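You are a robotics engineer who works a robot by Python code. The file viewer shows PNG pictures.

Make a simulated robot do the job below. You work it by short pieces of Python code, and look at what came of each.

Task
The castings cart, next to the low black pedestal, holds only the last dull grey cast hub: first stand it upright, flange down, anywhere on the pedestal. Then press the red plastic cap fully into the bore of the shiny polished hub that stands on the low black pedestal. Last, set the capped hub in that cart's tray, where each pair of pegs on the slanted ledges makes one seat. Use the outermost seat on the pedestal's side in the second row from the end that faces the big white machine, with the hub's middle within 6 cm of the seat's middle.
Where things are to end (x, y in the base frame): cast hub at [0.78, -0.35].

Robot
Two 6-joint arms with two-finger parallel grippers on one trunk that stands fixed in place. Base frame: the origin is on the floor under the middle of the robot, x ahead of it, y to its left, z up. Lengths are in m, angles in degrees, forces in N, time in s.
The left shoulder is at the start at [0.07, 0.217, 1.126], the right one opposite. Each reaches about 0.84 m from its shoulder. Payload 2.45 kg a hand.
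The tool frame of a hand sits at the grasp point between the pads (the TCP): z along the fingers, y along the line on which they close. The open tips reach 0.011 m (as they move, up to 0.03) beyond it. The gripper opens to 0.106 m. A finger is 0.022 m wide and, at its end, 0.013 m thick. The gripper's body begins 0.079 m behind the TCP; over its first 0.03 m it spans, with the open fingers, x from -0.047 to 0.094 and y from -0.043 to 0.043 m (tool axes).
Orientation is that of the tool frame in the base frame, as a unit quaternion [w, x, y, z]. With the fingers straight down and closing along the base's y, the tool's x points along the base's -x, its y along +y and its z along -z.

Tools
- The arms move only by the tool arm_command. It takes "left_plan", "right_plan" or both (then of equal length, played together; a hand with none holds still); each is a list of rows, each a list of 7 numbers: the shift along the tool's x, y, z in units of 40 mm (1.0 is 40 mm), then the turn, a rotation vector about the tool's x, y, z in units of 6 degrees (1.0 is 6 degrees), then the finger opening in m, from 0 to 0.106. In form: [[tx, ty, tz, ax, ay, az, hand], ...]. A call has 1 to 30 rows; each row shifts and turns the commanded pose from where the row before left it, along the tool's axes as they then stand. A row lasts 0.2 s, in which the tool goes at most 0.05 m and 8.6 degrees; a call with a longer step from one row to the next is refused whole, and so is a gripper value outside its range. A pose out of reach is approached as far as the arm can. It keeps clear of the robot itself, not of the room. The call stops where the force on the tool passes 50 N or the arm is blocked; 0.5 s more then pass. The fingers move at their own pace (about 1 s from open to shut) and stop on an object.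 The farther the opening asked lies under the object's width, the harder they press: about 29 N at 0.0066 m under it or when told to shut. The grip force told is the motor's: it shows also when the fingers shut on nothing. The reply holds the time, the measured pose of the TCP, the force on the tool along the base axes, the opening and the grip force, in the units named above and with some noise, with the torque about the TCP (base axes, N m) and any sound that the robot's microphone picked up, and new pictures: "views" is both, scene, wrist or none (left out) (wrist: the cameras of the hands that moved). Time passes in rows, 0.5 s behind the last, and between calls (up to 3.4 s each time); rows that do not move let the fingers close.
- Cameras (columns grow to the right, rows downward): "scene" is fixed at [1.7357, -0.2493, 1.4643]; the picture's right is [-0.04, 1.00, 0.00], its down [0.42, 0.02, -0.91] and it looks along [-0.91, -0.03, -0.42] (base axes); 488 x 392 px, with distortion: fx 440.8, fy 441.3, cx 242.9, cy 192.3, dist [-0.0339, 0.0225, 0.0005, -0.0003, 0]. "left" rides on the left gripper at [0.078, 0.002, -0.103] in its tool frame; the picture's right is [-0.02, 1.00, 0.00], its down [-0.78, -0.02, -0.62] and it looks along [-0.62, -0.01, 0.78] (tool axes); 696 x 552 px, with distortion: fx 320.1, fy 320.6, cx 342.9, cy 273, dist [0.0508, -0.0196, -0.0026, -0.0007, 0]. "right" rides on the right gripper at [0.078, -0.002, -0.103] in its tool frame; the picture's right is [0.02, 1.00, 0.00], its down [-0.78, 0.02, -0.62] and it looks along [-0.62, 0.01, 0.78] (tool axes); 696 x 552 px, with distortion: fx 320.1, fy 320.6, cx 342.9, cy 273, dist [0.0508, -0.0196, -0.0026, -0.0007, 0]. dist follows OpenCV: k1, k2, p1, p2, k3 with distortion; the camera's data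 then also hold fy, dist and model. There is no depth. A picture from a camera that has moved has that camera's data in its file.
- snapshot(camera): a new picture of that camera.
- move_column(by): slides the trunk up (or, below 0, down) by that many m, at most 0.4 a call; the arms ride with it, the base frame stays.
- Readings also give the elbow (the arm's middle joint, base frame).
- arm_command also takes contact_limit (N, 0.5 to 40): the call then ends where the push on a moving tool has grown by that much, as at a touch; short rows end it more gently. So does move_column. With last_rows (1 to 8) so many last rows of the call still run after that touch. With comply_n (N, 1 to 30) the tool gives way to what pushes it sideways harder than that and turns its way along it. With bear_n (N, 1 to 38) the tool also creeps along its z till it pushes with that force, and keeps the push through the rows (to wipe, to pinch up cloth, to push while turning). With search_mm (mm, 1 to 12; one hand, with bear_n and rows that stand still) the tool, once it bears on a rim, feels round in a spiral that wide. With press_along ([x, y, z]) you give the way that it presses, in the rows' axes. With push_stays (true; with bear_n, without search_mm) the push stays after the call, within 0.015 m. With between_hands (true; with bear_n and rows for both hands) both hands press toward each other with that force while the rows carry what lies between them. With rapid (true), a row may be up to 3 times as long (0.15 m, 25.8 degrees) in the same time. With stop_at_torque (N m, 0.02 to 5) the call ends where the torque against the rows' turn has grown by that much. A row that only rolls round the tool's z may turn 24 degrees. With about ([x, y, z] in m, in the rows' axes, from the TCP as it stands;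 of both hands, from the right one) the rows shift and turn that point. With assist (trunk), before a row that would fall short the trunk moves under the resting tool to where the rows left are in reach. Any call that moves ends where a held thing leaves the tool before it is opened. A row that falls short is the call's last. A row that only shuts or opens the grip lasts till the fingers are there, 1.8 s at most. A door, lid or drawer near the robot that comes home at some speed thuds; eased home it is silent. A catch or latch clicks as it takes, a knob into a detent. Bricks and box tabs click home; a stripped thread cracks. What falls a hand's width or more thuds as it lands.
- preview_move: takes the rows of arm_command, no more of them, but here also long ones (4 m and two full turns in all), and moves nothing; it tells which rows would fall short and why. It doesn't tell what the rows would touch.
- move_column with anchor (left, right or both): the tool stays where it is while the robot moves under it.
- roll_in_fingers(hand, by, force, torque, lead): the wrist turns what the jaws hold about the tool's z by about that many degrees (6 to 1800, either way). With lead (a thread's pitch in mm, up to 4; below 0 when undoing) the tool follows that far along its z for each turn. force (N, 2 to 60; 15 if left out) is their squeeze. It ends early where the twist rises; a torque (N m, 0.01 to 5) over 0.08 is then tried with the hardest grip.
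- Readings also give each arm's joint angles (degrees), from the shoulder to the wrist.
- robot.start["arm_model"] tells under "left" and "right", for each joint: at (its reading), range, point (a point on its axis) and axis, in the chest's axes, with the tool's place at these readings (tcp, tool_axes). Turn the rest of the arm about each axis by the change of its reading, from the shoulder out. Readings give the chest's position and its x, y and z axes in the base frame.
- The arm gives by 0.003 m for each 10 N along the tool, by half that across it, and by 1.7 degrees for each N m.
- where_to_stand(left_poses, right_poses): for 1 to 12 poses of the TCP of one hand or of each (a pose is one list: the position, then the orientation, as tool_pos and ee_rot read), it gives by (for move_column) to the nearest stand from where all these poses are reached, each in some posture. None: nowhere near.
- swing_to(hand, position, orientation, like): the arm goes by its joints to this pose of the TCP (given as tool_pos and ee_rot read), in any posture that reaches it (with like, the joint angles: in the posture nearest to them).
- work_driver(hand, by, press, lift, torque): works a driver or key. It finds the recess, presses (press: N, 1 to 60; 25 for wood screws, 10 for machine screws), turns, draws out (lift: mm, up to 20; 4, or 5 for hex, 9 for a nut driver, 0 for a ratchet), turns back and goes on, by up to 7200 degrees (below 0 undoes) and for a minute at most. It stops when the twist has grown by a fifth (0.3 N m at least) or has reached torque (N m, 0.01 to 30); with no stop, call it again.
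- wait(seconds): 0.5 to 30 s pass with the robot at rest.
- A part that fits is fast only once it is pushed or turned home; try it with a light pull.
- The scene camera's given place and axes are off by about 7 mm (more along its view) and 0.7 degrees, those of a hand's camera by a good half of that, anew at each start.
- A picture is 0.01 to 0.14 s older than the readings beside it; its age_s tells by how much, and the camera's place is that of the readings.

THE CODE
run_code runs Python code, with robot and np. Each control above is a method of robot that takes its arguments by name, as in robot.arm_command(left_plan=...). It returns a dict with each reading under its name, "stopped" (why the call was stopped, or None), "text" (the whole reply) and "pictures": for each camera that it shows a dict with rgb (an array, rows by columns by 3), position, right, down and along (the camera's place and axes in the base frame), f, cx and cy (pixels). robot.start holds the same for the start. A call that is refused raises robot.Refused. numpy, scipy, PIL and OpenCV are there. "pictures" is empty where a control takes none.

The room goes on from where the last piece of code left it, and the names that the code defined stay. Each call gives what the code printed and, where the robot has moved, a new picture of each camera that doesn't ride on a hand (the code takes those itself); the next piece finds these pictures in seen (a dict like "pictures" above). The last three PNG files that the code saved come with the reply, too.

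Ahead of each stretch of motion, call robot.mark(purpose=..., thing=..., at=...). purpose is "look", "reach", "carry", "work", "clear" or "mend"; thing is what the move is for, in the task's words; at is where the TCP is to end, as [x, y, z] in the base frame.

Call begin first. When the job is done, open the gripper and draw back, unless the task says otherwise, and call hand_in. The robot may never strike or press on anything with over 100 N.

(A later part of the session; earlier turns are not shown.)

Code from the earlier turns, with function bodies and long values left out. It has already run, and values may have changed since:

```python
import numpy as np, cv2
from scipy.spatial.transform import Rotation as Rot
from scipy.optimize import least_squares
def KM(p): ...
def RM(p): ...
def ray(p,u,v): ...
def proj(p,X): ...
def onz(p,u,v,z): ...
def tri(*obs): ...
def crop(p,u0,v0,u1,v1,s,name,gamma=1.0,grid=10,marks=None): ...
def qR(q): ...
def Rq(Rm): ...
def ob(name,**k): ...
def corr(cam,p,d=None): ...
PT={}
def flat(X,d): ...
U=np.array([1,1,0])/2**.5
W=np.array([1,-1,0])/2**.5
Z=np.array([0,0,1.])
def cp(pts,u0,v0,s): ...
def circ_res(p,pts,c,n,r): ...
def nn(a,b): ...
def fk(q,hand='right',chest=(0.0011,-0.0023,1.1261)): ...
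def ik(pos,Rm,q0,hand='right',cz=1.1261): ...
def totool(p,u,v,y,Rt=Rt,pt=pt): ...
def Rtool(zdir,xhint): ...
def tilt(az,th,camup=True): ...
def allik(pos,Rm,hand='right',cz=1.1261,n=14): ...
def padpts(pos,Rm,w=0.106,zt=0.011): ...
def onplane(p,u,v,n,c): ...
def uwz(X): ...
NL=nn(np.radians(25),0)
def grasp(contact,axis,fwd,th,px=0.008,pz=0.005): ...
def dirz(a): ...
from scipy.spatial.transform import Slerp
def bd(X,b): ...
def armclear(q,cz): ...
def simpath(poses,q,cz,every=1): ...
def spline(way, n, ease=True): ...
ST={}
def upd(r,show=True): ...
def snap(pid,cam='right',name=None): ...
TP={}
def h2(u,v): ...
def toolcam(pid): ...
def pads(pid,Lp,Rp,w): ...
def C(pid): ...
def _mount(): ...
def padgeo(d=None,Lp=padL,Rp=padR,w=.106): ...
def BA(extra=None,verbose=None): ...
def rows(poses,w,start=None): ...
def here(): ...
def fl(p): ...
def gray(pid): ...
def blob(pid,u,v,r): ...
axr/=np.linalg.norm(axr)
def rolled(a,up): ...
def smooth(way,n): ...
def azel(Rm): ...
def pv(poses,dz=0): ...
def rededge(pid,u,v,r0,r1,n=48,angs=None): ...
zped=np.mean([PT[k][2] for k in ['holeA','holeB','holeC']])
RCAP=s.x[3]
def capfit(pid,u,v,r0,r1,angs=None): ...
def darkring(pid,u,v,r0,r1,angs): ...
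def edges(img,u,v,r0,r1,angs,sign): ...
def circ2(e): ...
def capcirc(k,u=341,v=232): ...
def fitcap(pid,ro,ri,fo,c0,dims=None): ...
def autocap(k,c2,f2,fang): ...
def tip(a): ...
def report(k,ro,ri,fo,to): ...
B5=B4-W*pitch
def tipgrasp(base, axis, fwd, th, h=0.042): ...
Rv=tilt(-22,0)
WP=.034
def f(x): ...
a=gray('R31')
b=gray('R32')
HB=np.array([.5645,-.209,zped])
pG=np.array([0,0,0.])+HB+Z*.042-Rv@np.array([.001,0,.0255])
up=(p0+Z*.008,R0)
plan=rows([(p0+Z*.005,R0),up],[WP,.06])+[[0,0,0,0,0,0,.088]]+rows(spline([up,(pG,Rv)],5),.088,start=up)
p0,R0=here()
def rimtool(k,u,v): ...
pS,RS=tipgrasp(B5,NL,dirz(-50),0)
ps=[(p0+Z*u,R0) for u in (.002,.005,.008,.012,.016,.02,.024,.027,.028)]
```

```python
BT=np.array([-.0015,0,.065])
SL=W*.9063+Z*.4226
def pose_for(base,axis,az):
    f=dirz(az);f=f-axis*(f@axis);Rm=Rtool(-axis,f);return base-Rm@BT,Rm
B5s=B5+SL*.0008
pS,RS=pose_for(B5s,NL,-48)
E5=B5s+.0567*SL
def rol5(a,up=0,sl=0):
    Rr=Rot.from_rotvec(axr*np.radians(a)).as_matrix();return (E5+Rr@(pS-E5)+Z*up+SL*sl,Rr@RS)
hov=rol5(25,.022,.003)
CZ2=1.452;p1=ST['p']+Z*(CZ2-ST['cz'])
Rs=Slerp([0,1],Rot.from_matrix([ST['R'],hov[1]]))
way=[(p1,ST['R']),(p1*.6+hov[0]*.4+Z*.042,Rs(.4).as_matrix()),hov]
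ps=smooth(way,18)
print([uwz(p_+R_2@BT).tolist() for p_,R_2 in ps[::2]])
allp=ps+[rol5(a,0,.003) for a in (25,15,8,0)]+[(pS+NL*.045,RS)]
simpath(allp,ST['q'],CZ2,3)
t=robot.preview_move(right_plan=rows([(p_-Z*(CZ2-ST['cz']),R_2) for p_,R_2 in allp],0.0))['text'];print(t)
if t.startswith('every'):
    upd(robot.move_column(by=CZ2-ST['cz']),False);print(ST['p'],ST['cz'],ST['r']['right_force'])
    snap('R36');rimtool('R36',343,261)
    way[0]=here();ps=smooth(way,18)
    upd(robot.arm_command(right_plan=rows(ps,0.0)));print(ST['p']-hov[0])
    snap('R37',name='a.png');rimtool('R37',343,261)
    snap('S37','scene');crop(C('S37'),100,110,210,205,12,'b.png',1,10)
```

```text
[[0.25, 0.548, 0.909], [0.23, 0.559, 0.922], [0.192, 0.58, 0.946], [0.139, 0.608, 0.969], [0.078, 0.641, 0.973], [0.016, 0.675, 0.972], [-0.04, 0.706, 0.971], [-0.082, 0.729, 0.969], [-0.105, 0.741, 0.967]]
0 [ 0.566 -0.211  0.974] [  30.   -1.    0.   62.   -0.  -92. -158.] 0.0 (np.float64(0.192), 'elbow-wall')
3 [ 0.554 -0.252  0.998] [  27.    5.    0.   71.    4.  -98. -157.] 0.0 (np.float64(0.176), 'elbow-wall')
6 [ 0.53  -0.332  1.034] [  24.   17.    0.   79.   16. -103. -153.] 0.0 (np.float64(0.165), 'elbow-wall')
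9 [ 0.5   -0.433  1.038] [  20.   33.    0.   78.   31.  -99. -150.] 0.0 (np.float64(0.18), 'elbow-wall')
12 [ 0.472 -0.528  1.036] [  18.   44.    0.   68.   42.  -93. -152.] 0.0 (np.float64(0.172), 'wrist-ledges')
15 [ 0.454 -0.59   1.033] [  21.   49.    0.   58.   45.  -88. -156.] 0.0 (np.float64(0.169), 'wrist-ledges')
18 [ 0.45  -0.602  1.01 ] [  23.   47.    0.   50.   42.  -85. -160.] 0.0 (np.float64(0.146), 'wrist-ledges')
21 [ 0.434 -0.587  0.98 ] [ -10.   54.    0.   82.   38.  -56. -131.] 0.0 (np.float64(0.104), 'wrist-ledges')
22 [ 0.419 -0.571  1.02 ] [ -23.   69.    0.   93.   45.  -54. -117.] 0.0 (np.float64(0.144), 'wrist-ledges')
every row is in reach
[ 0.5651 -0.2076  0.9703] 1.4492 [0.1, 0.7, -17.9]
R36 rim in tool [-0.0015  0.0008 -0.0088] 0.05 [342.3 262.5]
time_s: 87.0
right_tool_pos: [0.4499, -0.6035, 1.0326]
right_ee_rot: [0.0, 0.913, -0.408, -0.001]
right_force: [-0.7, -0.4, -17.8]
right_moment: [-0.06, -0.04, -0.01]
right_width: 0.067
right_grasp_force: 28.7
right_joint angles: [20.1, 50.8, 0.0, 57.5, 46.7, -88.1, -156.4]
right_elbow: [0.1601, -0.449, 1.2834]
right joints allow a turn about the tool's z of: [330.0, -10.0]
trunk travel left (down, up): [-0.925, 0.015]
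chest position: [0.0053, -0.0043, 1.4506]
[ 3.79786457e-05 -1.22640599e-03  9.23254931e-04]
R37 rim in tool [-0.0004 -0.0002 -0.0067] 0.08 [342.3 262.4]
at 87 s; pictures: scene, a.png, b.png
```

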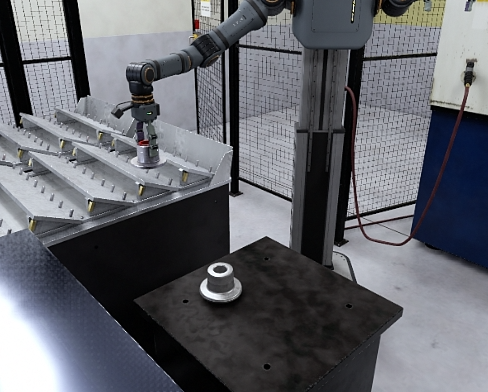

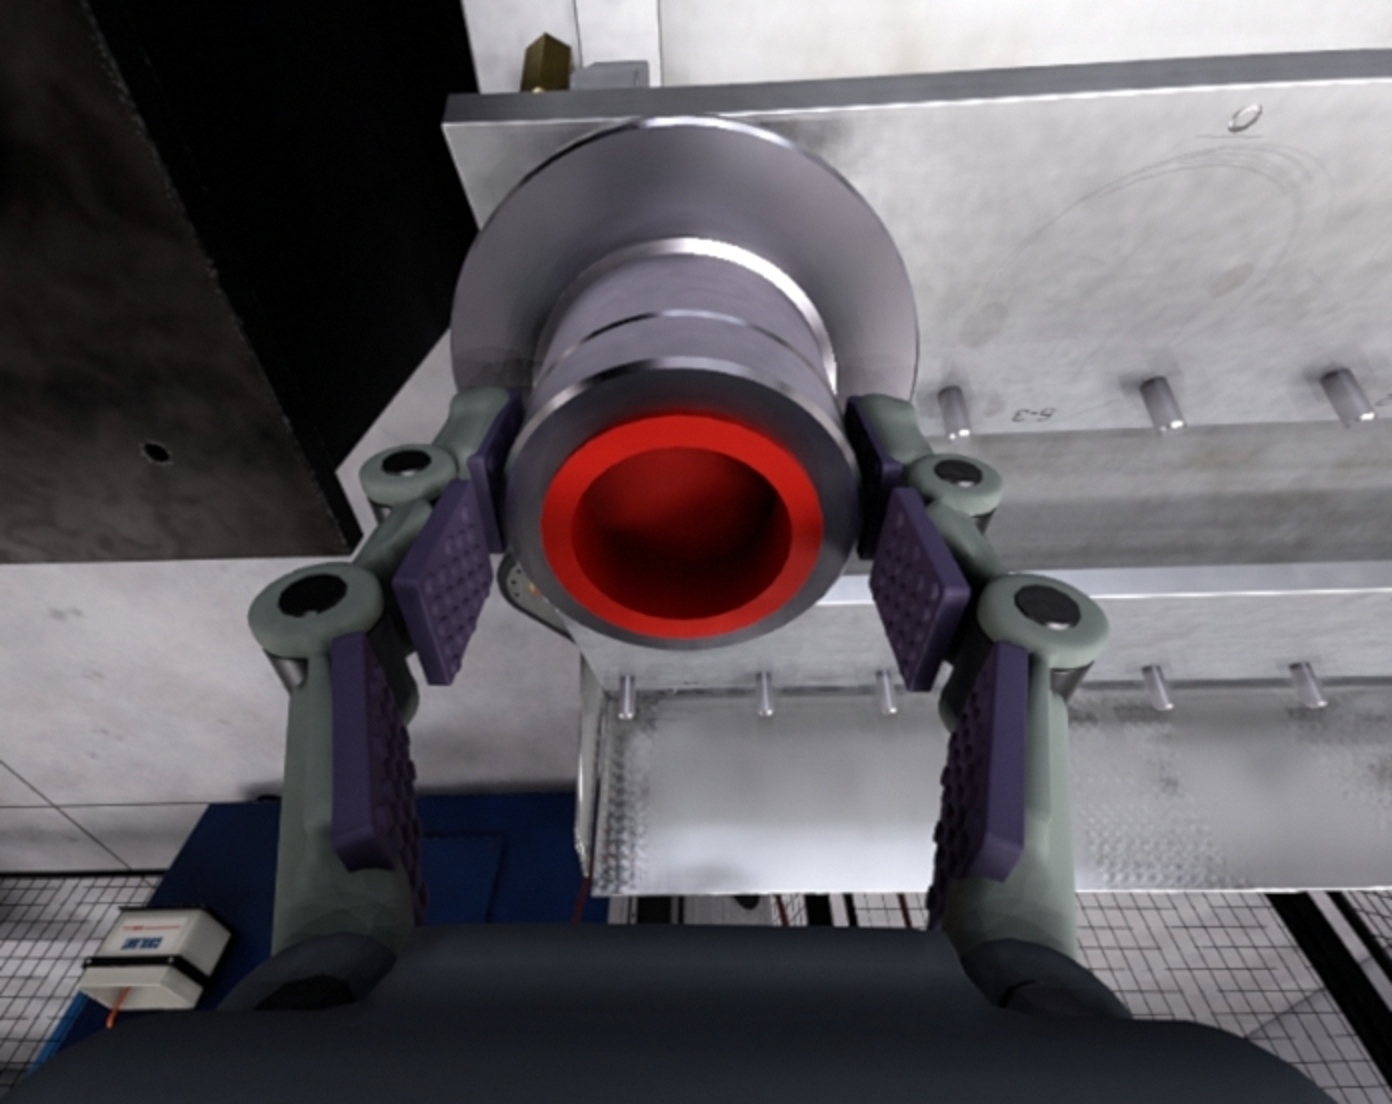

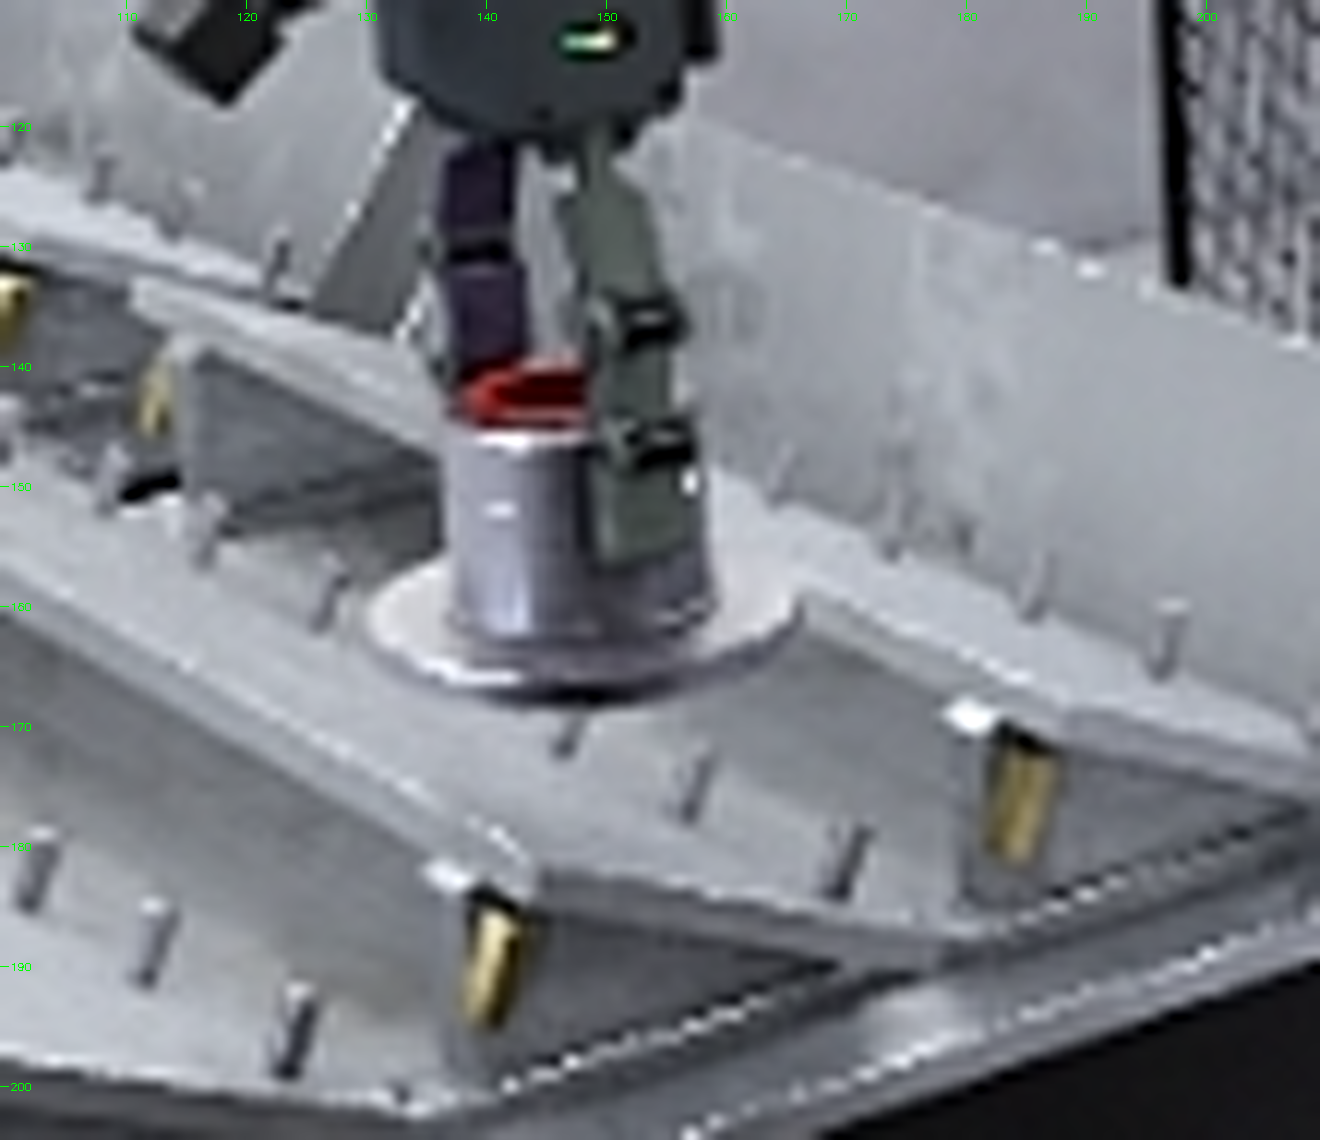

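```python
p=C('R37');errs=[]
for n,uv in {'c5':(443,122),'5-3b':(959,433),'5-3a':(1172,424)}.items():
    X=onz(p,*h2(*uv),PT[n][2]);errs.append(X-PT[n]);print(n,uwz(PT[n]),np.round([(X-PT[n])@U,(X-PT[n])@W],4))
assert np.abs(errs).max()<.004
seq=[(25,.019),(25,.013),(24.5,.007),(23,.003),(20.5,.001),(17.5,0),(14.5,0),(11.5,0),(8.5,0),(5.5,0),(3,0),(1,0),(0,0)]
ps=[rol5(a,u,.003) for a,u in seq]
upd(robot.arm_command(right_plan=rows(ps,0.0),contact_limit=11));print(ST['r']['stopped'],ST['p']-ps[-1][0],azel(ST['R']))
snap('R38',name='a.png');rimtool('R38',343,261)
snap('S38','scene');crop(C('S38'),100,110,210,205,12,'b.png',1,10)
```

```text
c5 [-0.053  0.797  0.943] [0.0003 0.0018]
5-3b [-0.21   0.693  0.916] [0.0016 0.0018]
5-3a [-0.286  0.692  0.917] [0.0022 0.0036]
Traceback (most recent call last):
  File "code62", line 5, in <module>
    assert np.abs(errs).max()<.004
           ^^^^^^^^^^^^^^^^^^^^^^^
AssertionError
at 87 s; pictures: none, as the robot has not moved
```

```python
for n,uv in {'c5':(443,122),'5-3b':(959,433),'5-3a':(1172,424),'5-2b':(1366,415)}.items(): ob(n,R37=h2(*uv))
BA(flat,['c5','5-3b','5-3a','cast'])
print([ (n,uwz(PT[n]).tolist()) for n in ['c5','5-3b','5-3a','4-4a','4-4b','4-3a']])
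B4=PT['cast']-NL*.073;pitch=(PT['c3']-PT['c6'])@W/3;B5n=B4-W*pitch;print(uwz(B5n),(B5n-B5).round(4),'plane gap',(B5n-PT['c5'])@NL)
B5=B5n;B5s=B5+SL*.0008;pS,RS=pose_for(B5s,NL,-48);E5=B5s+.0567*SL
seq=[(25,.019),(25,.013),(24.5,.007),(23,.003),(20.5,.001),(17.5,0),(14.5,0),(11.5,0),(8.5,0),(5.5,0),(3,0),(1,0),(0,0)]
ps=[rol5(a,u,.004) for a,u in seq]
robot.mark(purpose='carry',thing='capped polished hub',at=fl(pS))
upd(robot.arm_command(right_plan=rows(ps,0.0),contact_limit=11));print(ST['r']['stopped'],ST['p']-ps[-1][0],azel(ST['R']))
snap('R38',name='a.png');rimtool('R38',343,261)
snap('S38','scene');crop(C('S38'),100,110,210,205,12,'b.png',1,10)
```

```text
scene [ 1.1 -1.  -9.2] [ 0.32 -0.37 -0.18]
left [1.4 1.4 3.9] [-0.17  0.34  0.3 ]
right [ 1.3  2.6 10.3] [-0.36 -0.18  0.04]
R0 [-0.2 -0.   0.2] [ 0.02 -0.02 -0.06]
R1 [-0.2 -0.  -0.1] [-0.   -0.05  0.06]
R15 [0.2 0.3 0.1] [-0.07  0.05 -0.05]
R16 [-0.  -0.1 -0. ] [ 0.01 -0.   -0.  ]
R17 [ 0.1 -0.1 -0.1] [0.01 0.01 0.  ]
R18 [-0.1 -0.1 -0.1] [ 0.01 -0.01 -0.  ]
R37 [0.1 0.1 0.1] [-0.02 -0.02  0.04]
c5 [ 0.527  -0.6011  0.9418] [('S0', [-0.2, -0.8]), ('R0', [0.3, -0.6]), ('R1', [-0.2, -0.2]), ('R37', [0.0, -0.0])]
5-3b [ 0.3424 -0.6379  0.9138] [('S0', [0.2, 0.1]), ('R0', [0.6, 0.0]), ('R37', [0.2, -0.4])]
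5-3a [ 0.2884 -0.6912  0.9137] [('S0', [-0.1, 0.4]), ('R0', [-0.3, 0.1]), ('R37', [-0.1, 0.3])]
cast [ 0.5455 -0.6973  0.9839] [('S0', [0.7, -0.4]), ('R0', [-0.4, -0.1]), ('R1', [-0.1, 0.0])]
pads [[0.0114, -0.0003, 0.0096], [-0.0098, -0.0002, 0.0092], [0.0126, -0.0001, -0.0177], [-0.0082, 0.0001, -0.0177]] cost 22.541277384393503
[('c5', [-0.052, 0.798, 0.942]), ('5-3b', [-0.209, 0.693, 0.914]), ('5-3a', [-0.285, 0.693, 0.914]), ('4-4a', [-0.145, 0.857, 0.916]), ('4-4b', [-0.069, 0.857, 0.917]), ('4-3a', [-0.287, 0.857, 0.915])]
[-0.107  0.745  0.918] [ 0.0007 -0.0002 -0.0014] plane gap 0.0004492399961378019
time_s: 90.2
right_tool_pos: [0.4337, -0.5854, 0.9803]
right_ee_rot: [0.073, 0.891, -0.402, 0.199]
right_force: [-1.2, 1.4, -14.5]
right_moment: [0.09, 0.11, 0.01]
right_width: 0.067
right_grasp_force: 28.7
right_joint angles: [-12.1, 56.2, 0.0, 83.4, 39.0, -56.0, -129.0]
right_elbow: [0.065, -0.4632, 1.2821]
right joints allow a turn about the tool's z of: [300.0, -40.0]
trunk travel left (down, up): [-0.925, 0.015]
chest position: [0.0037, -0.0038, 1.4489]
None [-0.00171542  0.00194797  0.00103346] (np.float64(-44.42863333591452), np.float64(24.47013867899249), np.float64(-1.7132611701350364))
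R38 rim in tool [-0.0014  0.0004 -0.0058] 0.27 [342.5 261.1]
at 90 s; pictures: scene, a.png, b.png
```

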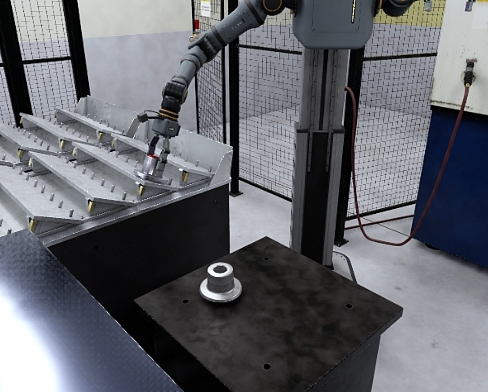

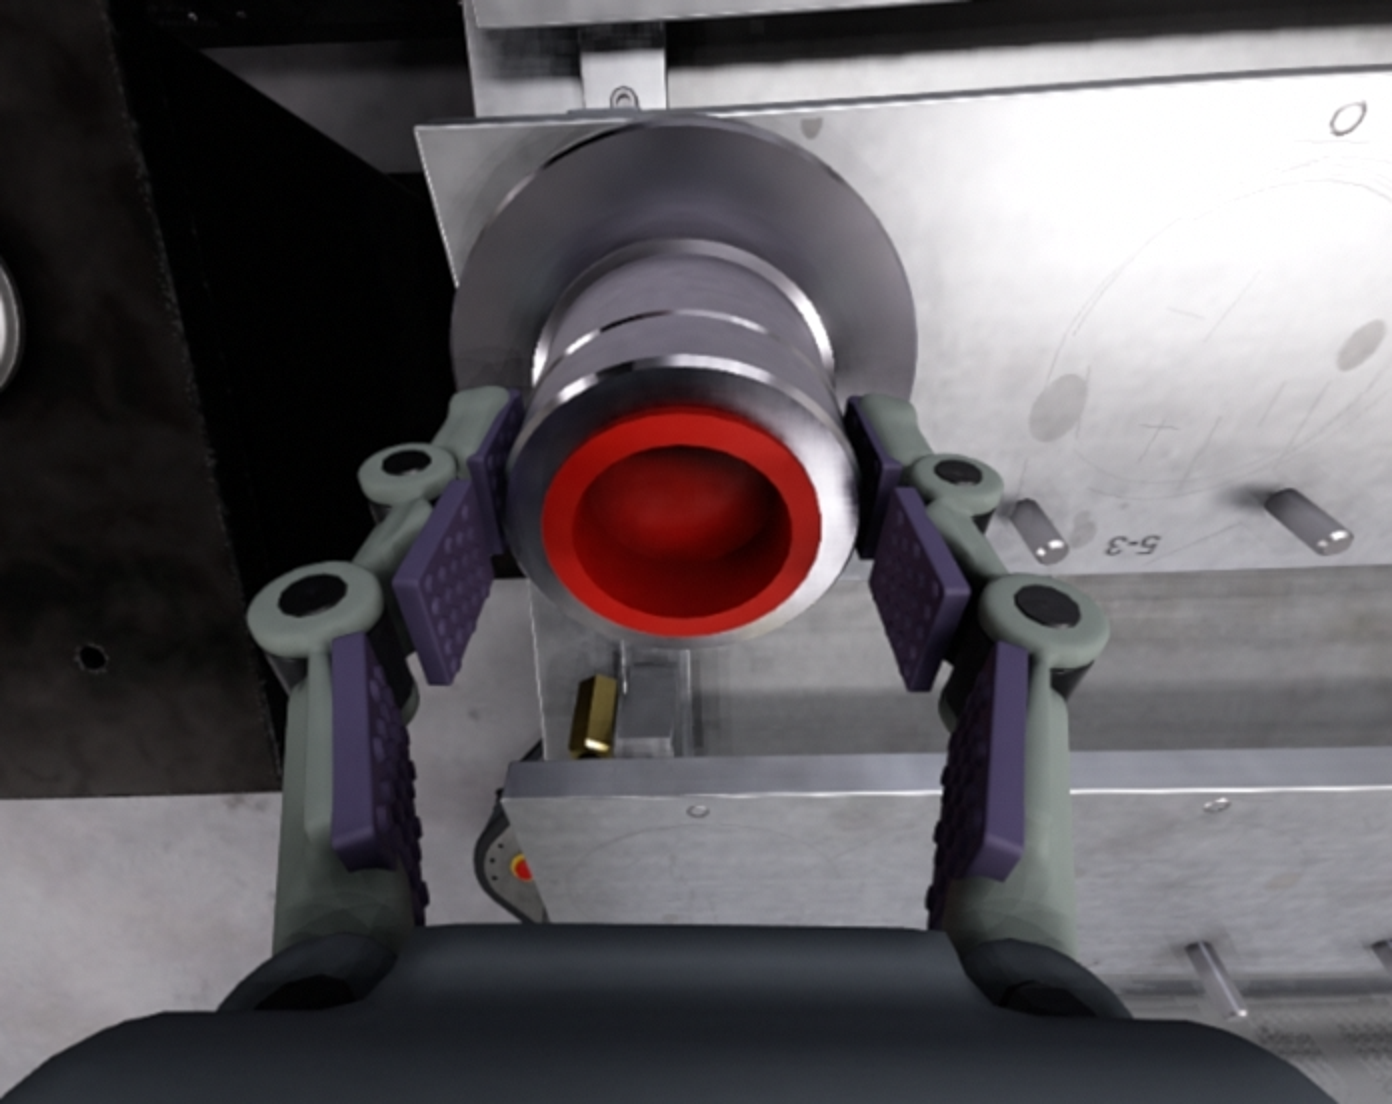

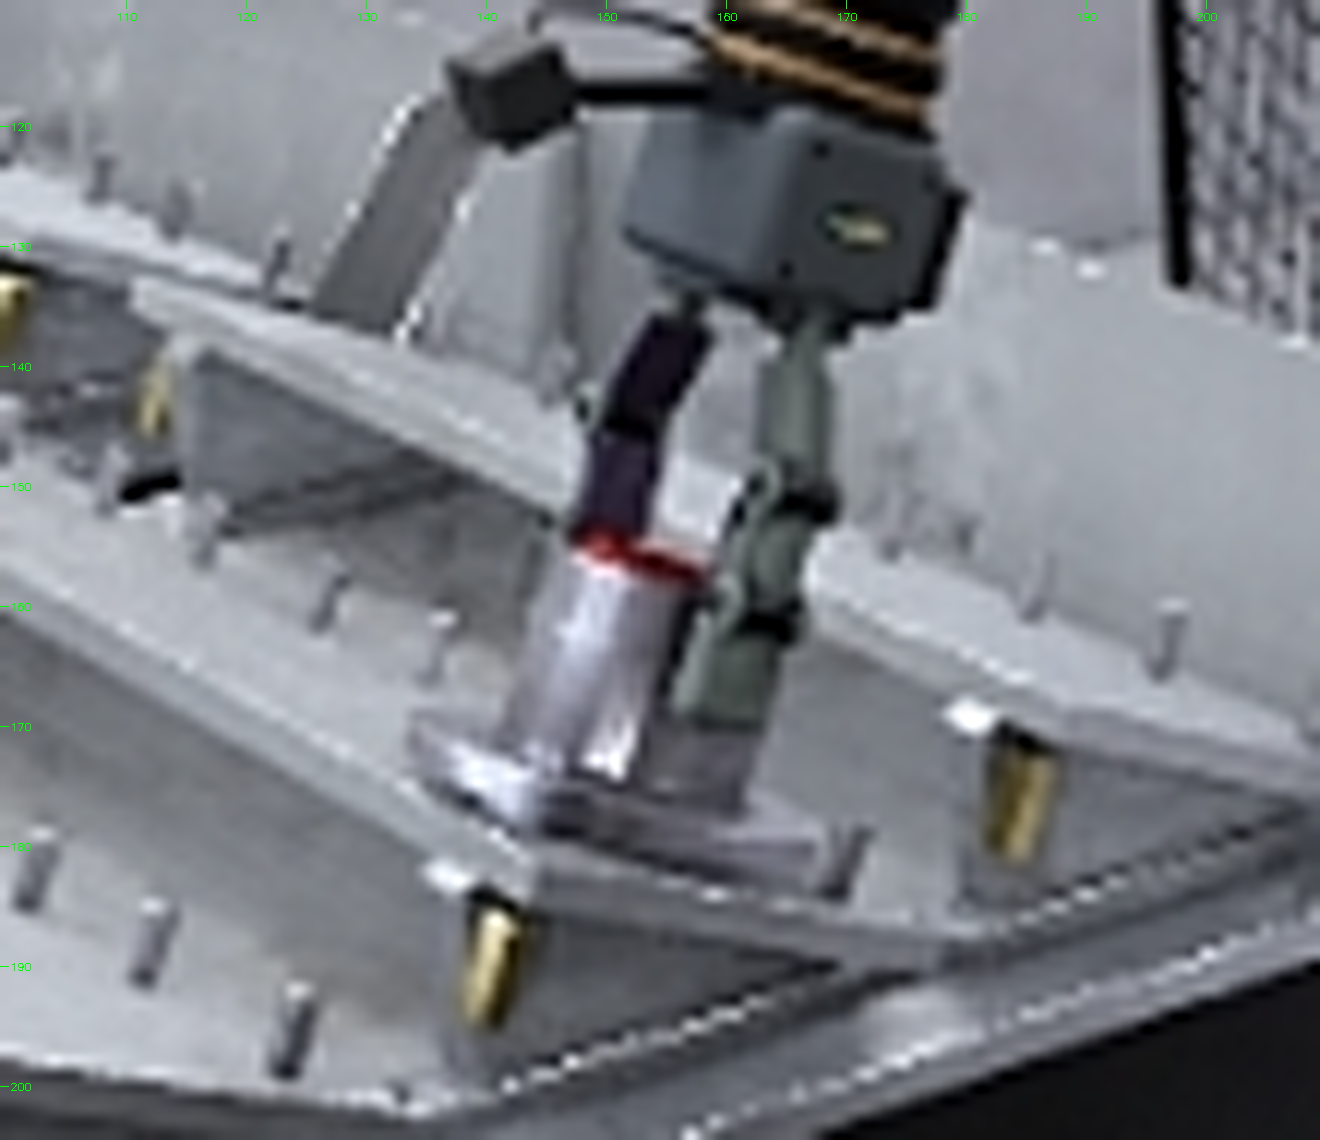

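```python
p0,R0=here()
ps=[(p0-SL*s_-NL*n_,R0) for s_,n_ in [(.0015,.0005),(.003,.0015),(.0042,.003),(.005,.005),(.0055,.007),(.006,.008)]]
upd(robot.arm_command(right_plan=rows(ps,0.0),contact_limit=17));print(ST['r']['stopped'],ST['p']-p0)
snap('R39',name='a.png');rimtool('R39',343,261)
snap('S39','scene');crop(C('S39'),100,110,210,205,12,'b.png',1,10)
```

```text
time_s: 91.9
right_tool_pos: [0.4322, -0.5833, 0.9777]
right_ee_rot: [0.074, 0.89, -0.403, 0.198]
right_force: [0.6, 0.8, -12.0]
right_moment: [0.01, 0.29, -0.05]
right_width: 0.067
right_grasp_force: 28.3
right_joint angles: [-12.2, 56.0, 0.0, 83.6, 38.9, -56.2, -128.9]
right_elbow: [0.0637, -0.4617, 1.2812]
right joints allow a turn about the tool's z of: [300.0, -40.0]
trunk travel left (down, up): [-0.923, 0.017]
chest position: [0.0038, -0.003, 1.4495]
stopped in row 6 (right hand): the force on the tool changed by as much as was asked; the commanded pose now lies on the row's line, as far along as the tool got
stopped in row 6 (right hand): the force on the tool changed by as much as was asked; the commanded pose now lies on the row's line, as far along as the tool got [-0.0015  0.0021 -0.0026]
R39 rim in tool [-0.0014  0.0003 -0.0065] 0.22 [342.5 261.9]
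at 92 s; pictures: scene, a.png, b.png
```

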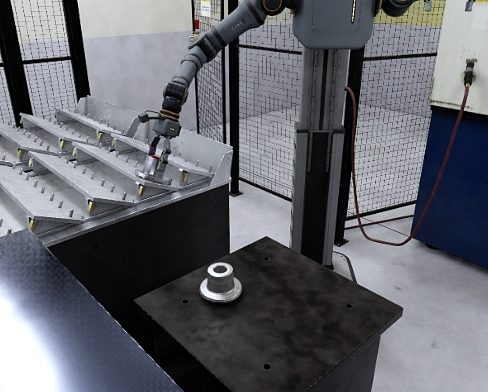

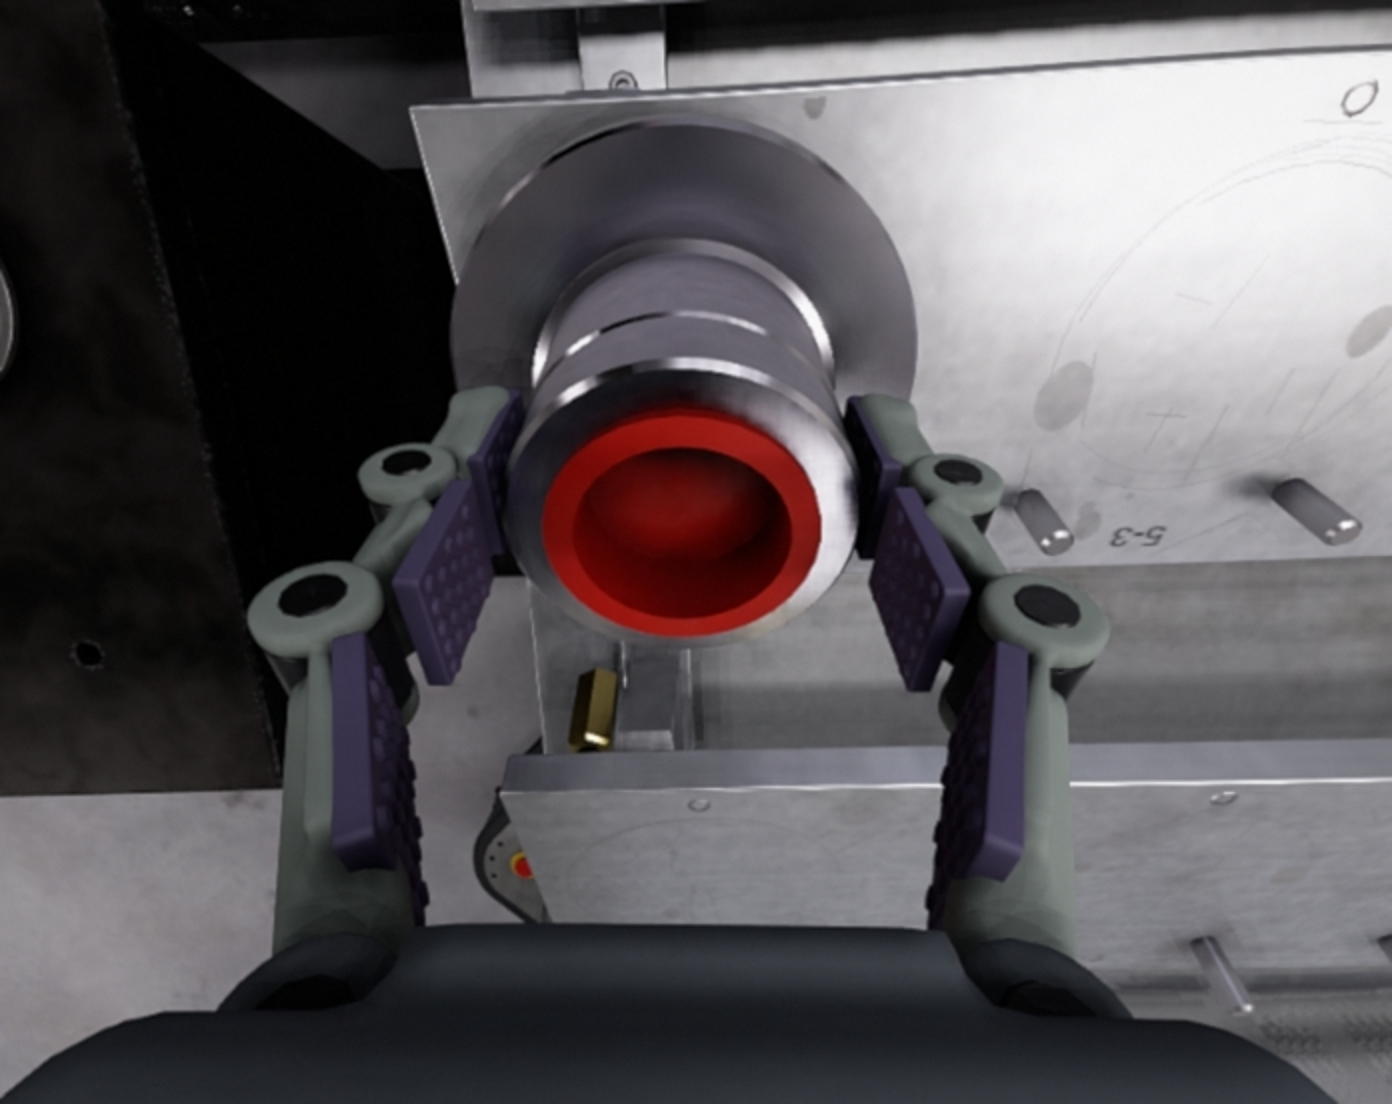

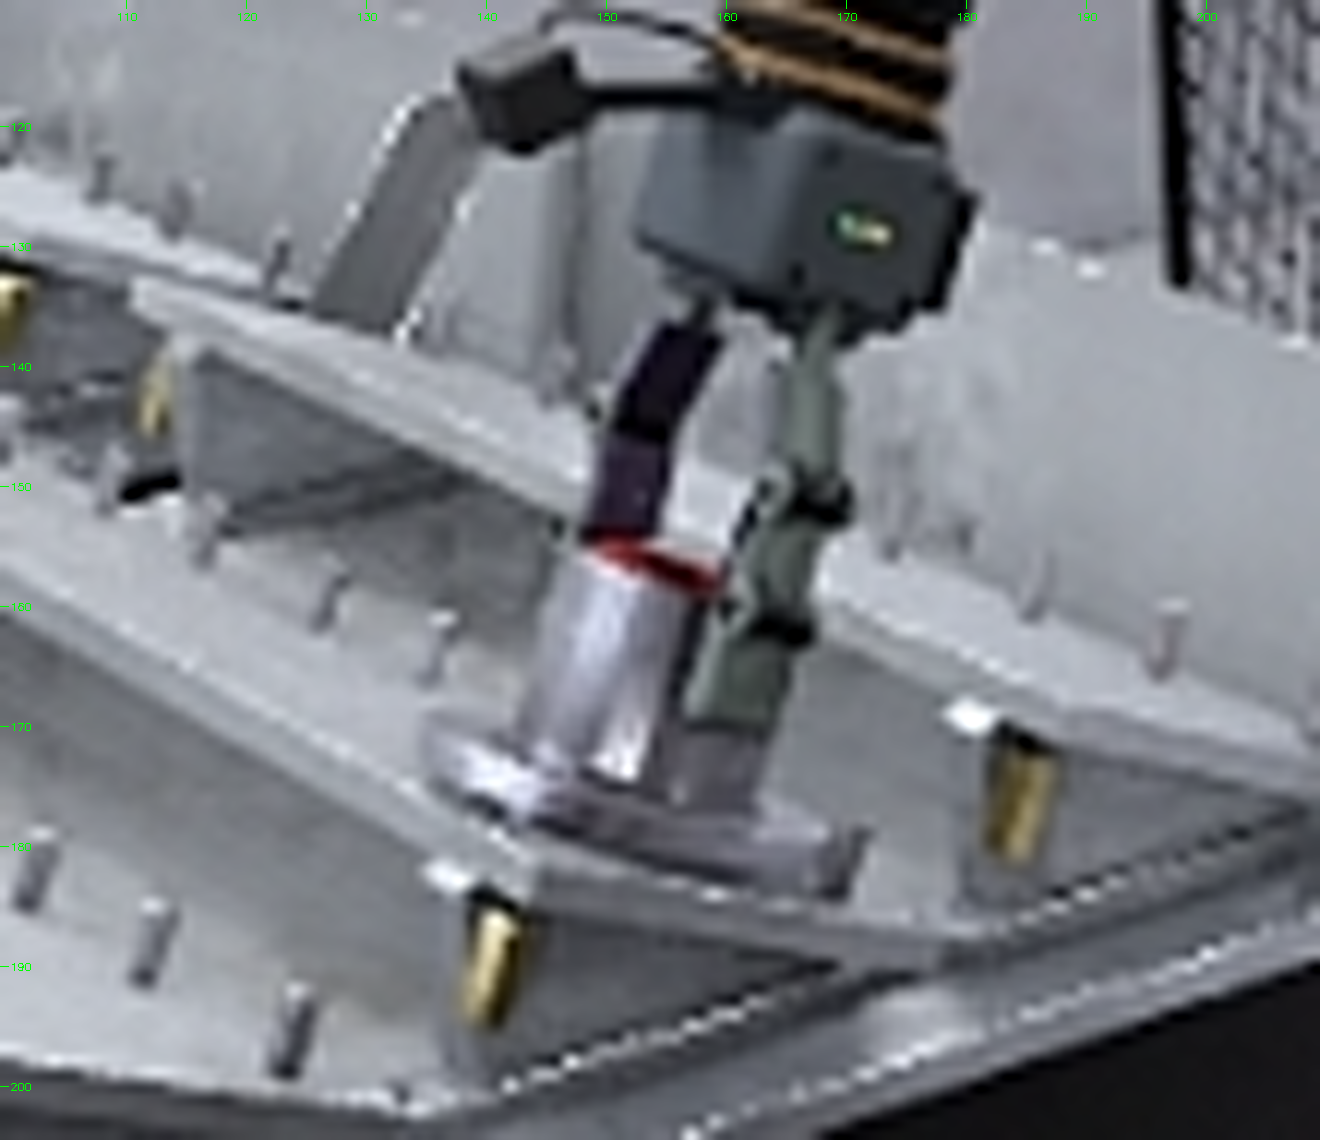

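```python
p0,R0=here()
Rend=Rot.from_rotvec(axr*np.radians(8)).as_matrix()@R0
end=(p0+NL*.04+Z*.075+W*.025+U*.02,Rend)
robot.mark(purpose='clear',thing='capped polished hub',at=fl(end[0]))
ps=smooth([here(),(p0+NL*.038,R0),end],8)
simpath(ps,ST['q'],ST['cz'],2)
plan=[[0,0,0,0,0,0,.098]]+rows(ps,.098)
t=robot.preview_move(right_plan=plan)['text'];print(t);assert t.startswith('every')
upd(robot.arm_command(right_plan=plan))
snap('R40',name='a.png')
snap('S40','scene');crop(C('S40'),100,120,350,320,5,'b.png',0.9,20)
```

```text
0 [ 0.43  -0.581  0.982] [ -12.   56.    0.   84.   39.  -57. -129.] 0.0 (np.float64(0.107), 'wrist-ledges')
2 [ 0.421 -0.572  1.015] [ -21.   67.    0.   92.   45.  -55. -119.] 0.0 (np.float64(0.139), 'wrist-ledges')
4 [ 0.429 -0.572  1.057] [ -22.   78.    0.   94.   57.  -56. -118.] 0.0 (np.float64(0.184), 'wrist-ledges')
6 [ 0.448 -0.574  1.085] [  -8.   70.    0.   89.   58.  -70. -129.] 0.0 (np.float64(0.215), 'wrist-ledges')
7 [ 0.452 -0.575  1.089] [  -5.   68.    0.   88.   57.  -73. -131.] 0.0 (np.float64(0.22), 'wrist-ledges')
every row is in reach
time_s: 96.0
right_tool_pos: [0.4524, -0.5778, 1.0875]
right_ee_rot: [0.052, 0.901, -0.409, 0.138]
right_force: [0.1, 0.0, 0.0]
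right_moment: [-0.01, -0.01, 0.01]
right_width: 0.0985
right_grasp_force: 0.0
right_joint angles: [-6.9, 70.5, 0.0, 88.8, 58.3, -70.6, -129.6]
right_elbow: [0.0872, -0.4963, 1.3498]
right joints allow a turn about the tool's z of: [300.0, -40.0]
trunk travel left (down, up): [-0.922, 0.018]
chest position: [0.0042, -0.0003, 1.4498]
at 96 s; pictures: scene, a.png, b.png
```

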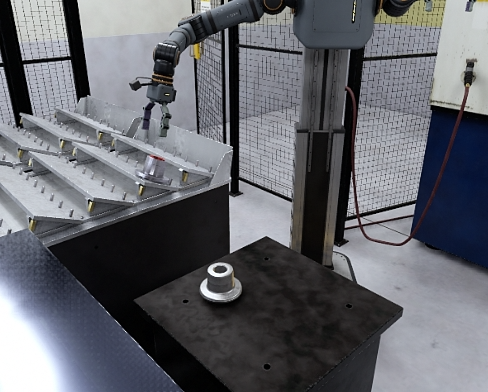

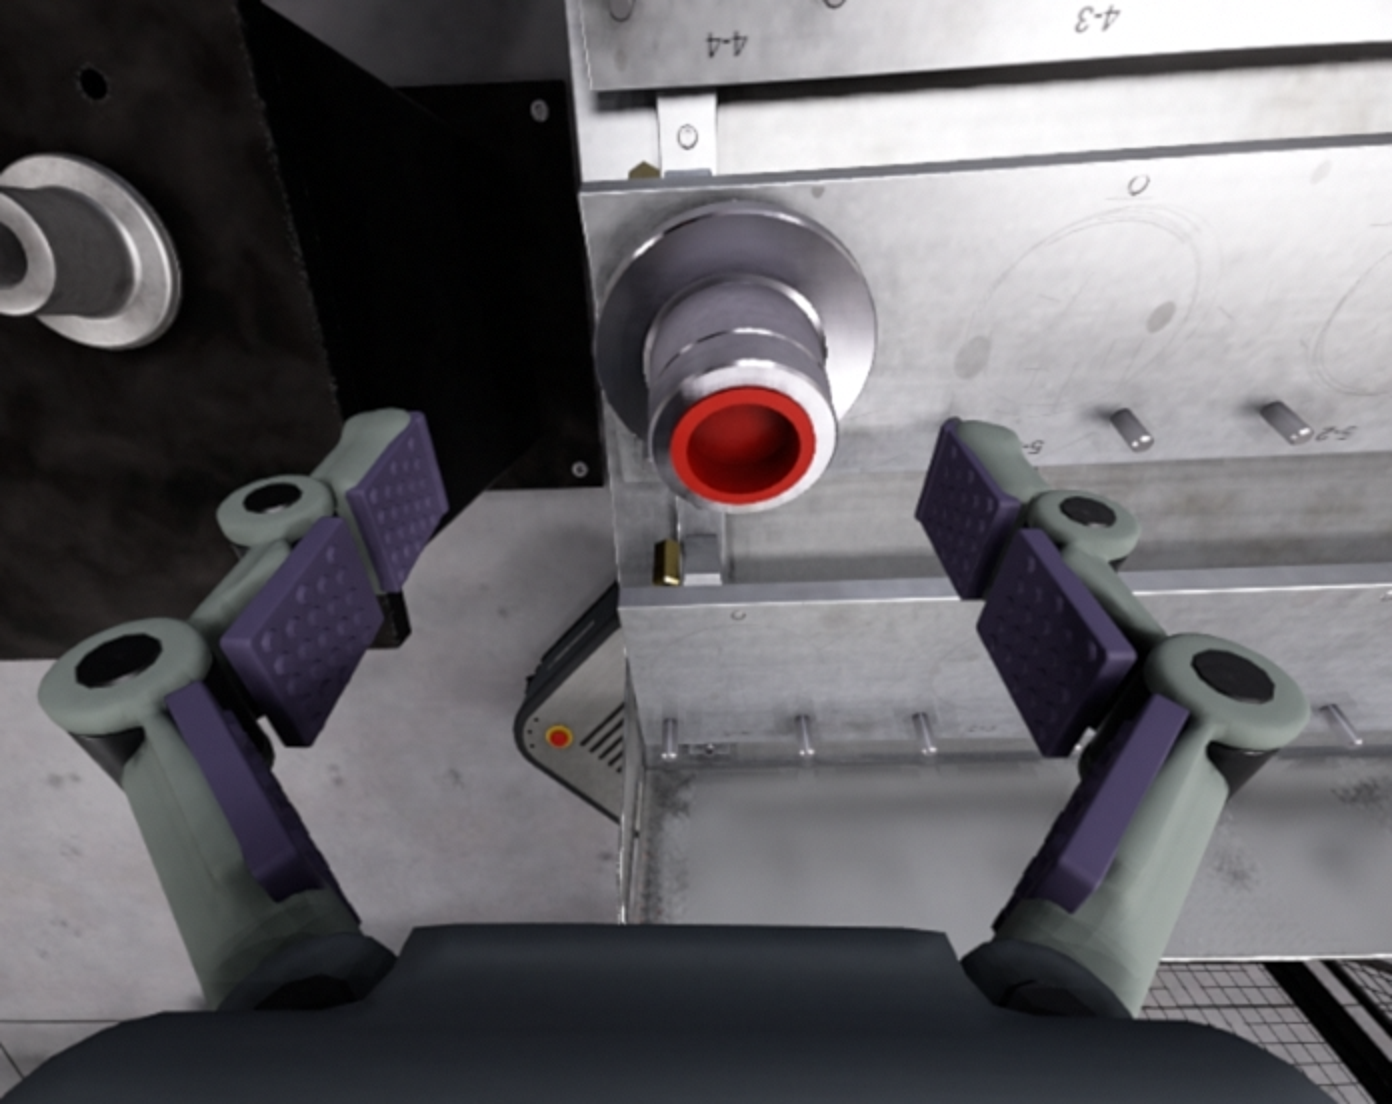

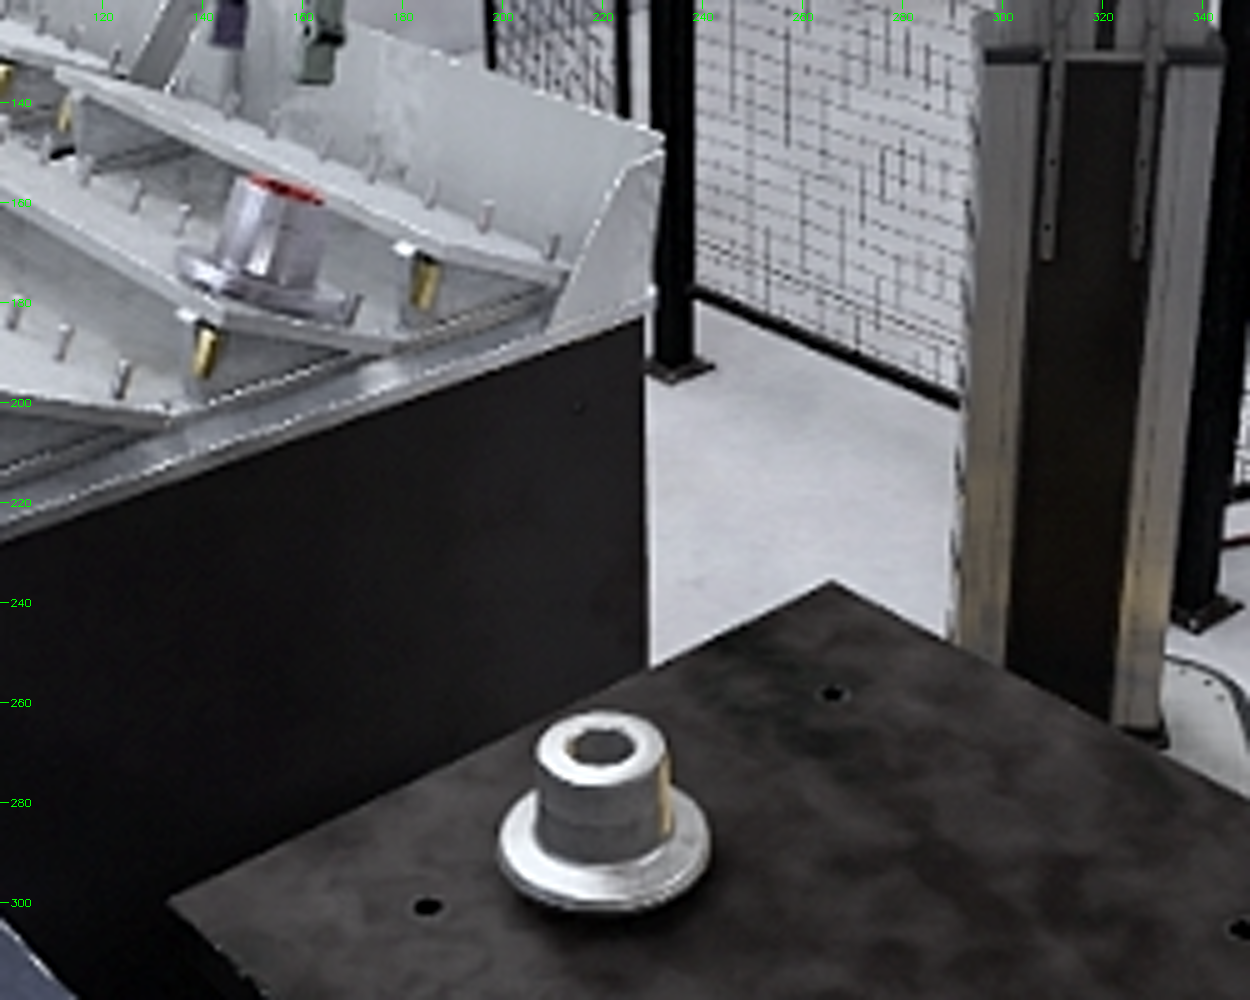

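```python
print('cast hub top',onz(C('S40'),220,268.5,zped+.073).round(4))
e=rededge('R40',371.5,222.5,26,40);p=C('R40')
s=least_squares(lambda x:circ_res(p,e,x,NL,RCAP)*1000,B5+NL*.072,loss='soft_l1',f_scale=.2)
d=s.x-B5;print('cap rim vs seat middle: across %.4f, up-slope %.4f, height %.4f'%(d@U,d@SL,d@NL),np.abs(s.fun).mean())
print(tri((C('R40'),371.5,222.5),(C('S40'),156.5,157.3)),(B5+NL*.072).round(4))
```

```text
cast hub top [ 0.7777 -0.3498  0.8034]
cap rim vs seat middle: across 0.0016, up-slope -0.0015, height 0.0707 0.11943414785941951
(array([ 0.4312, -0.5811,  0.9831]), array([0.0001, 0.0001])) [ 0.4293 -0.5812  0.9829]
at 96 s; pictures: none, as the robot has not moved
```

Request:
hand_in()

```text
Handed in.
```

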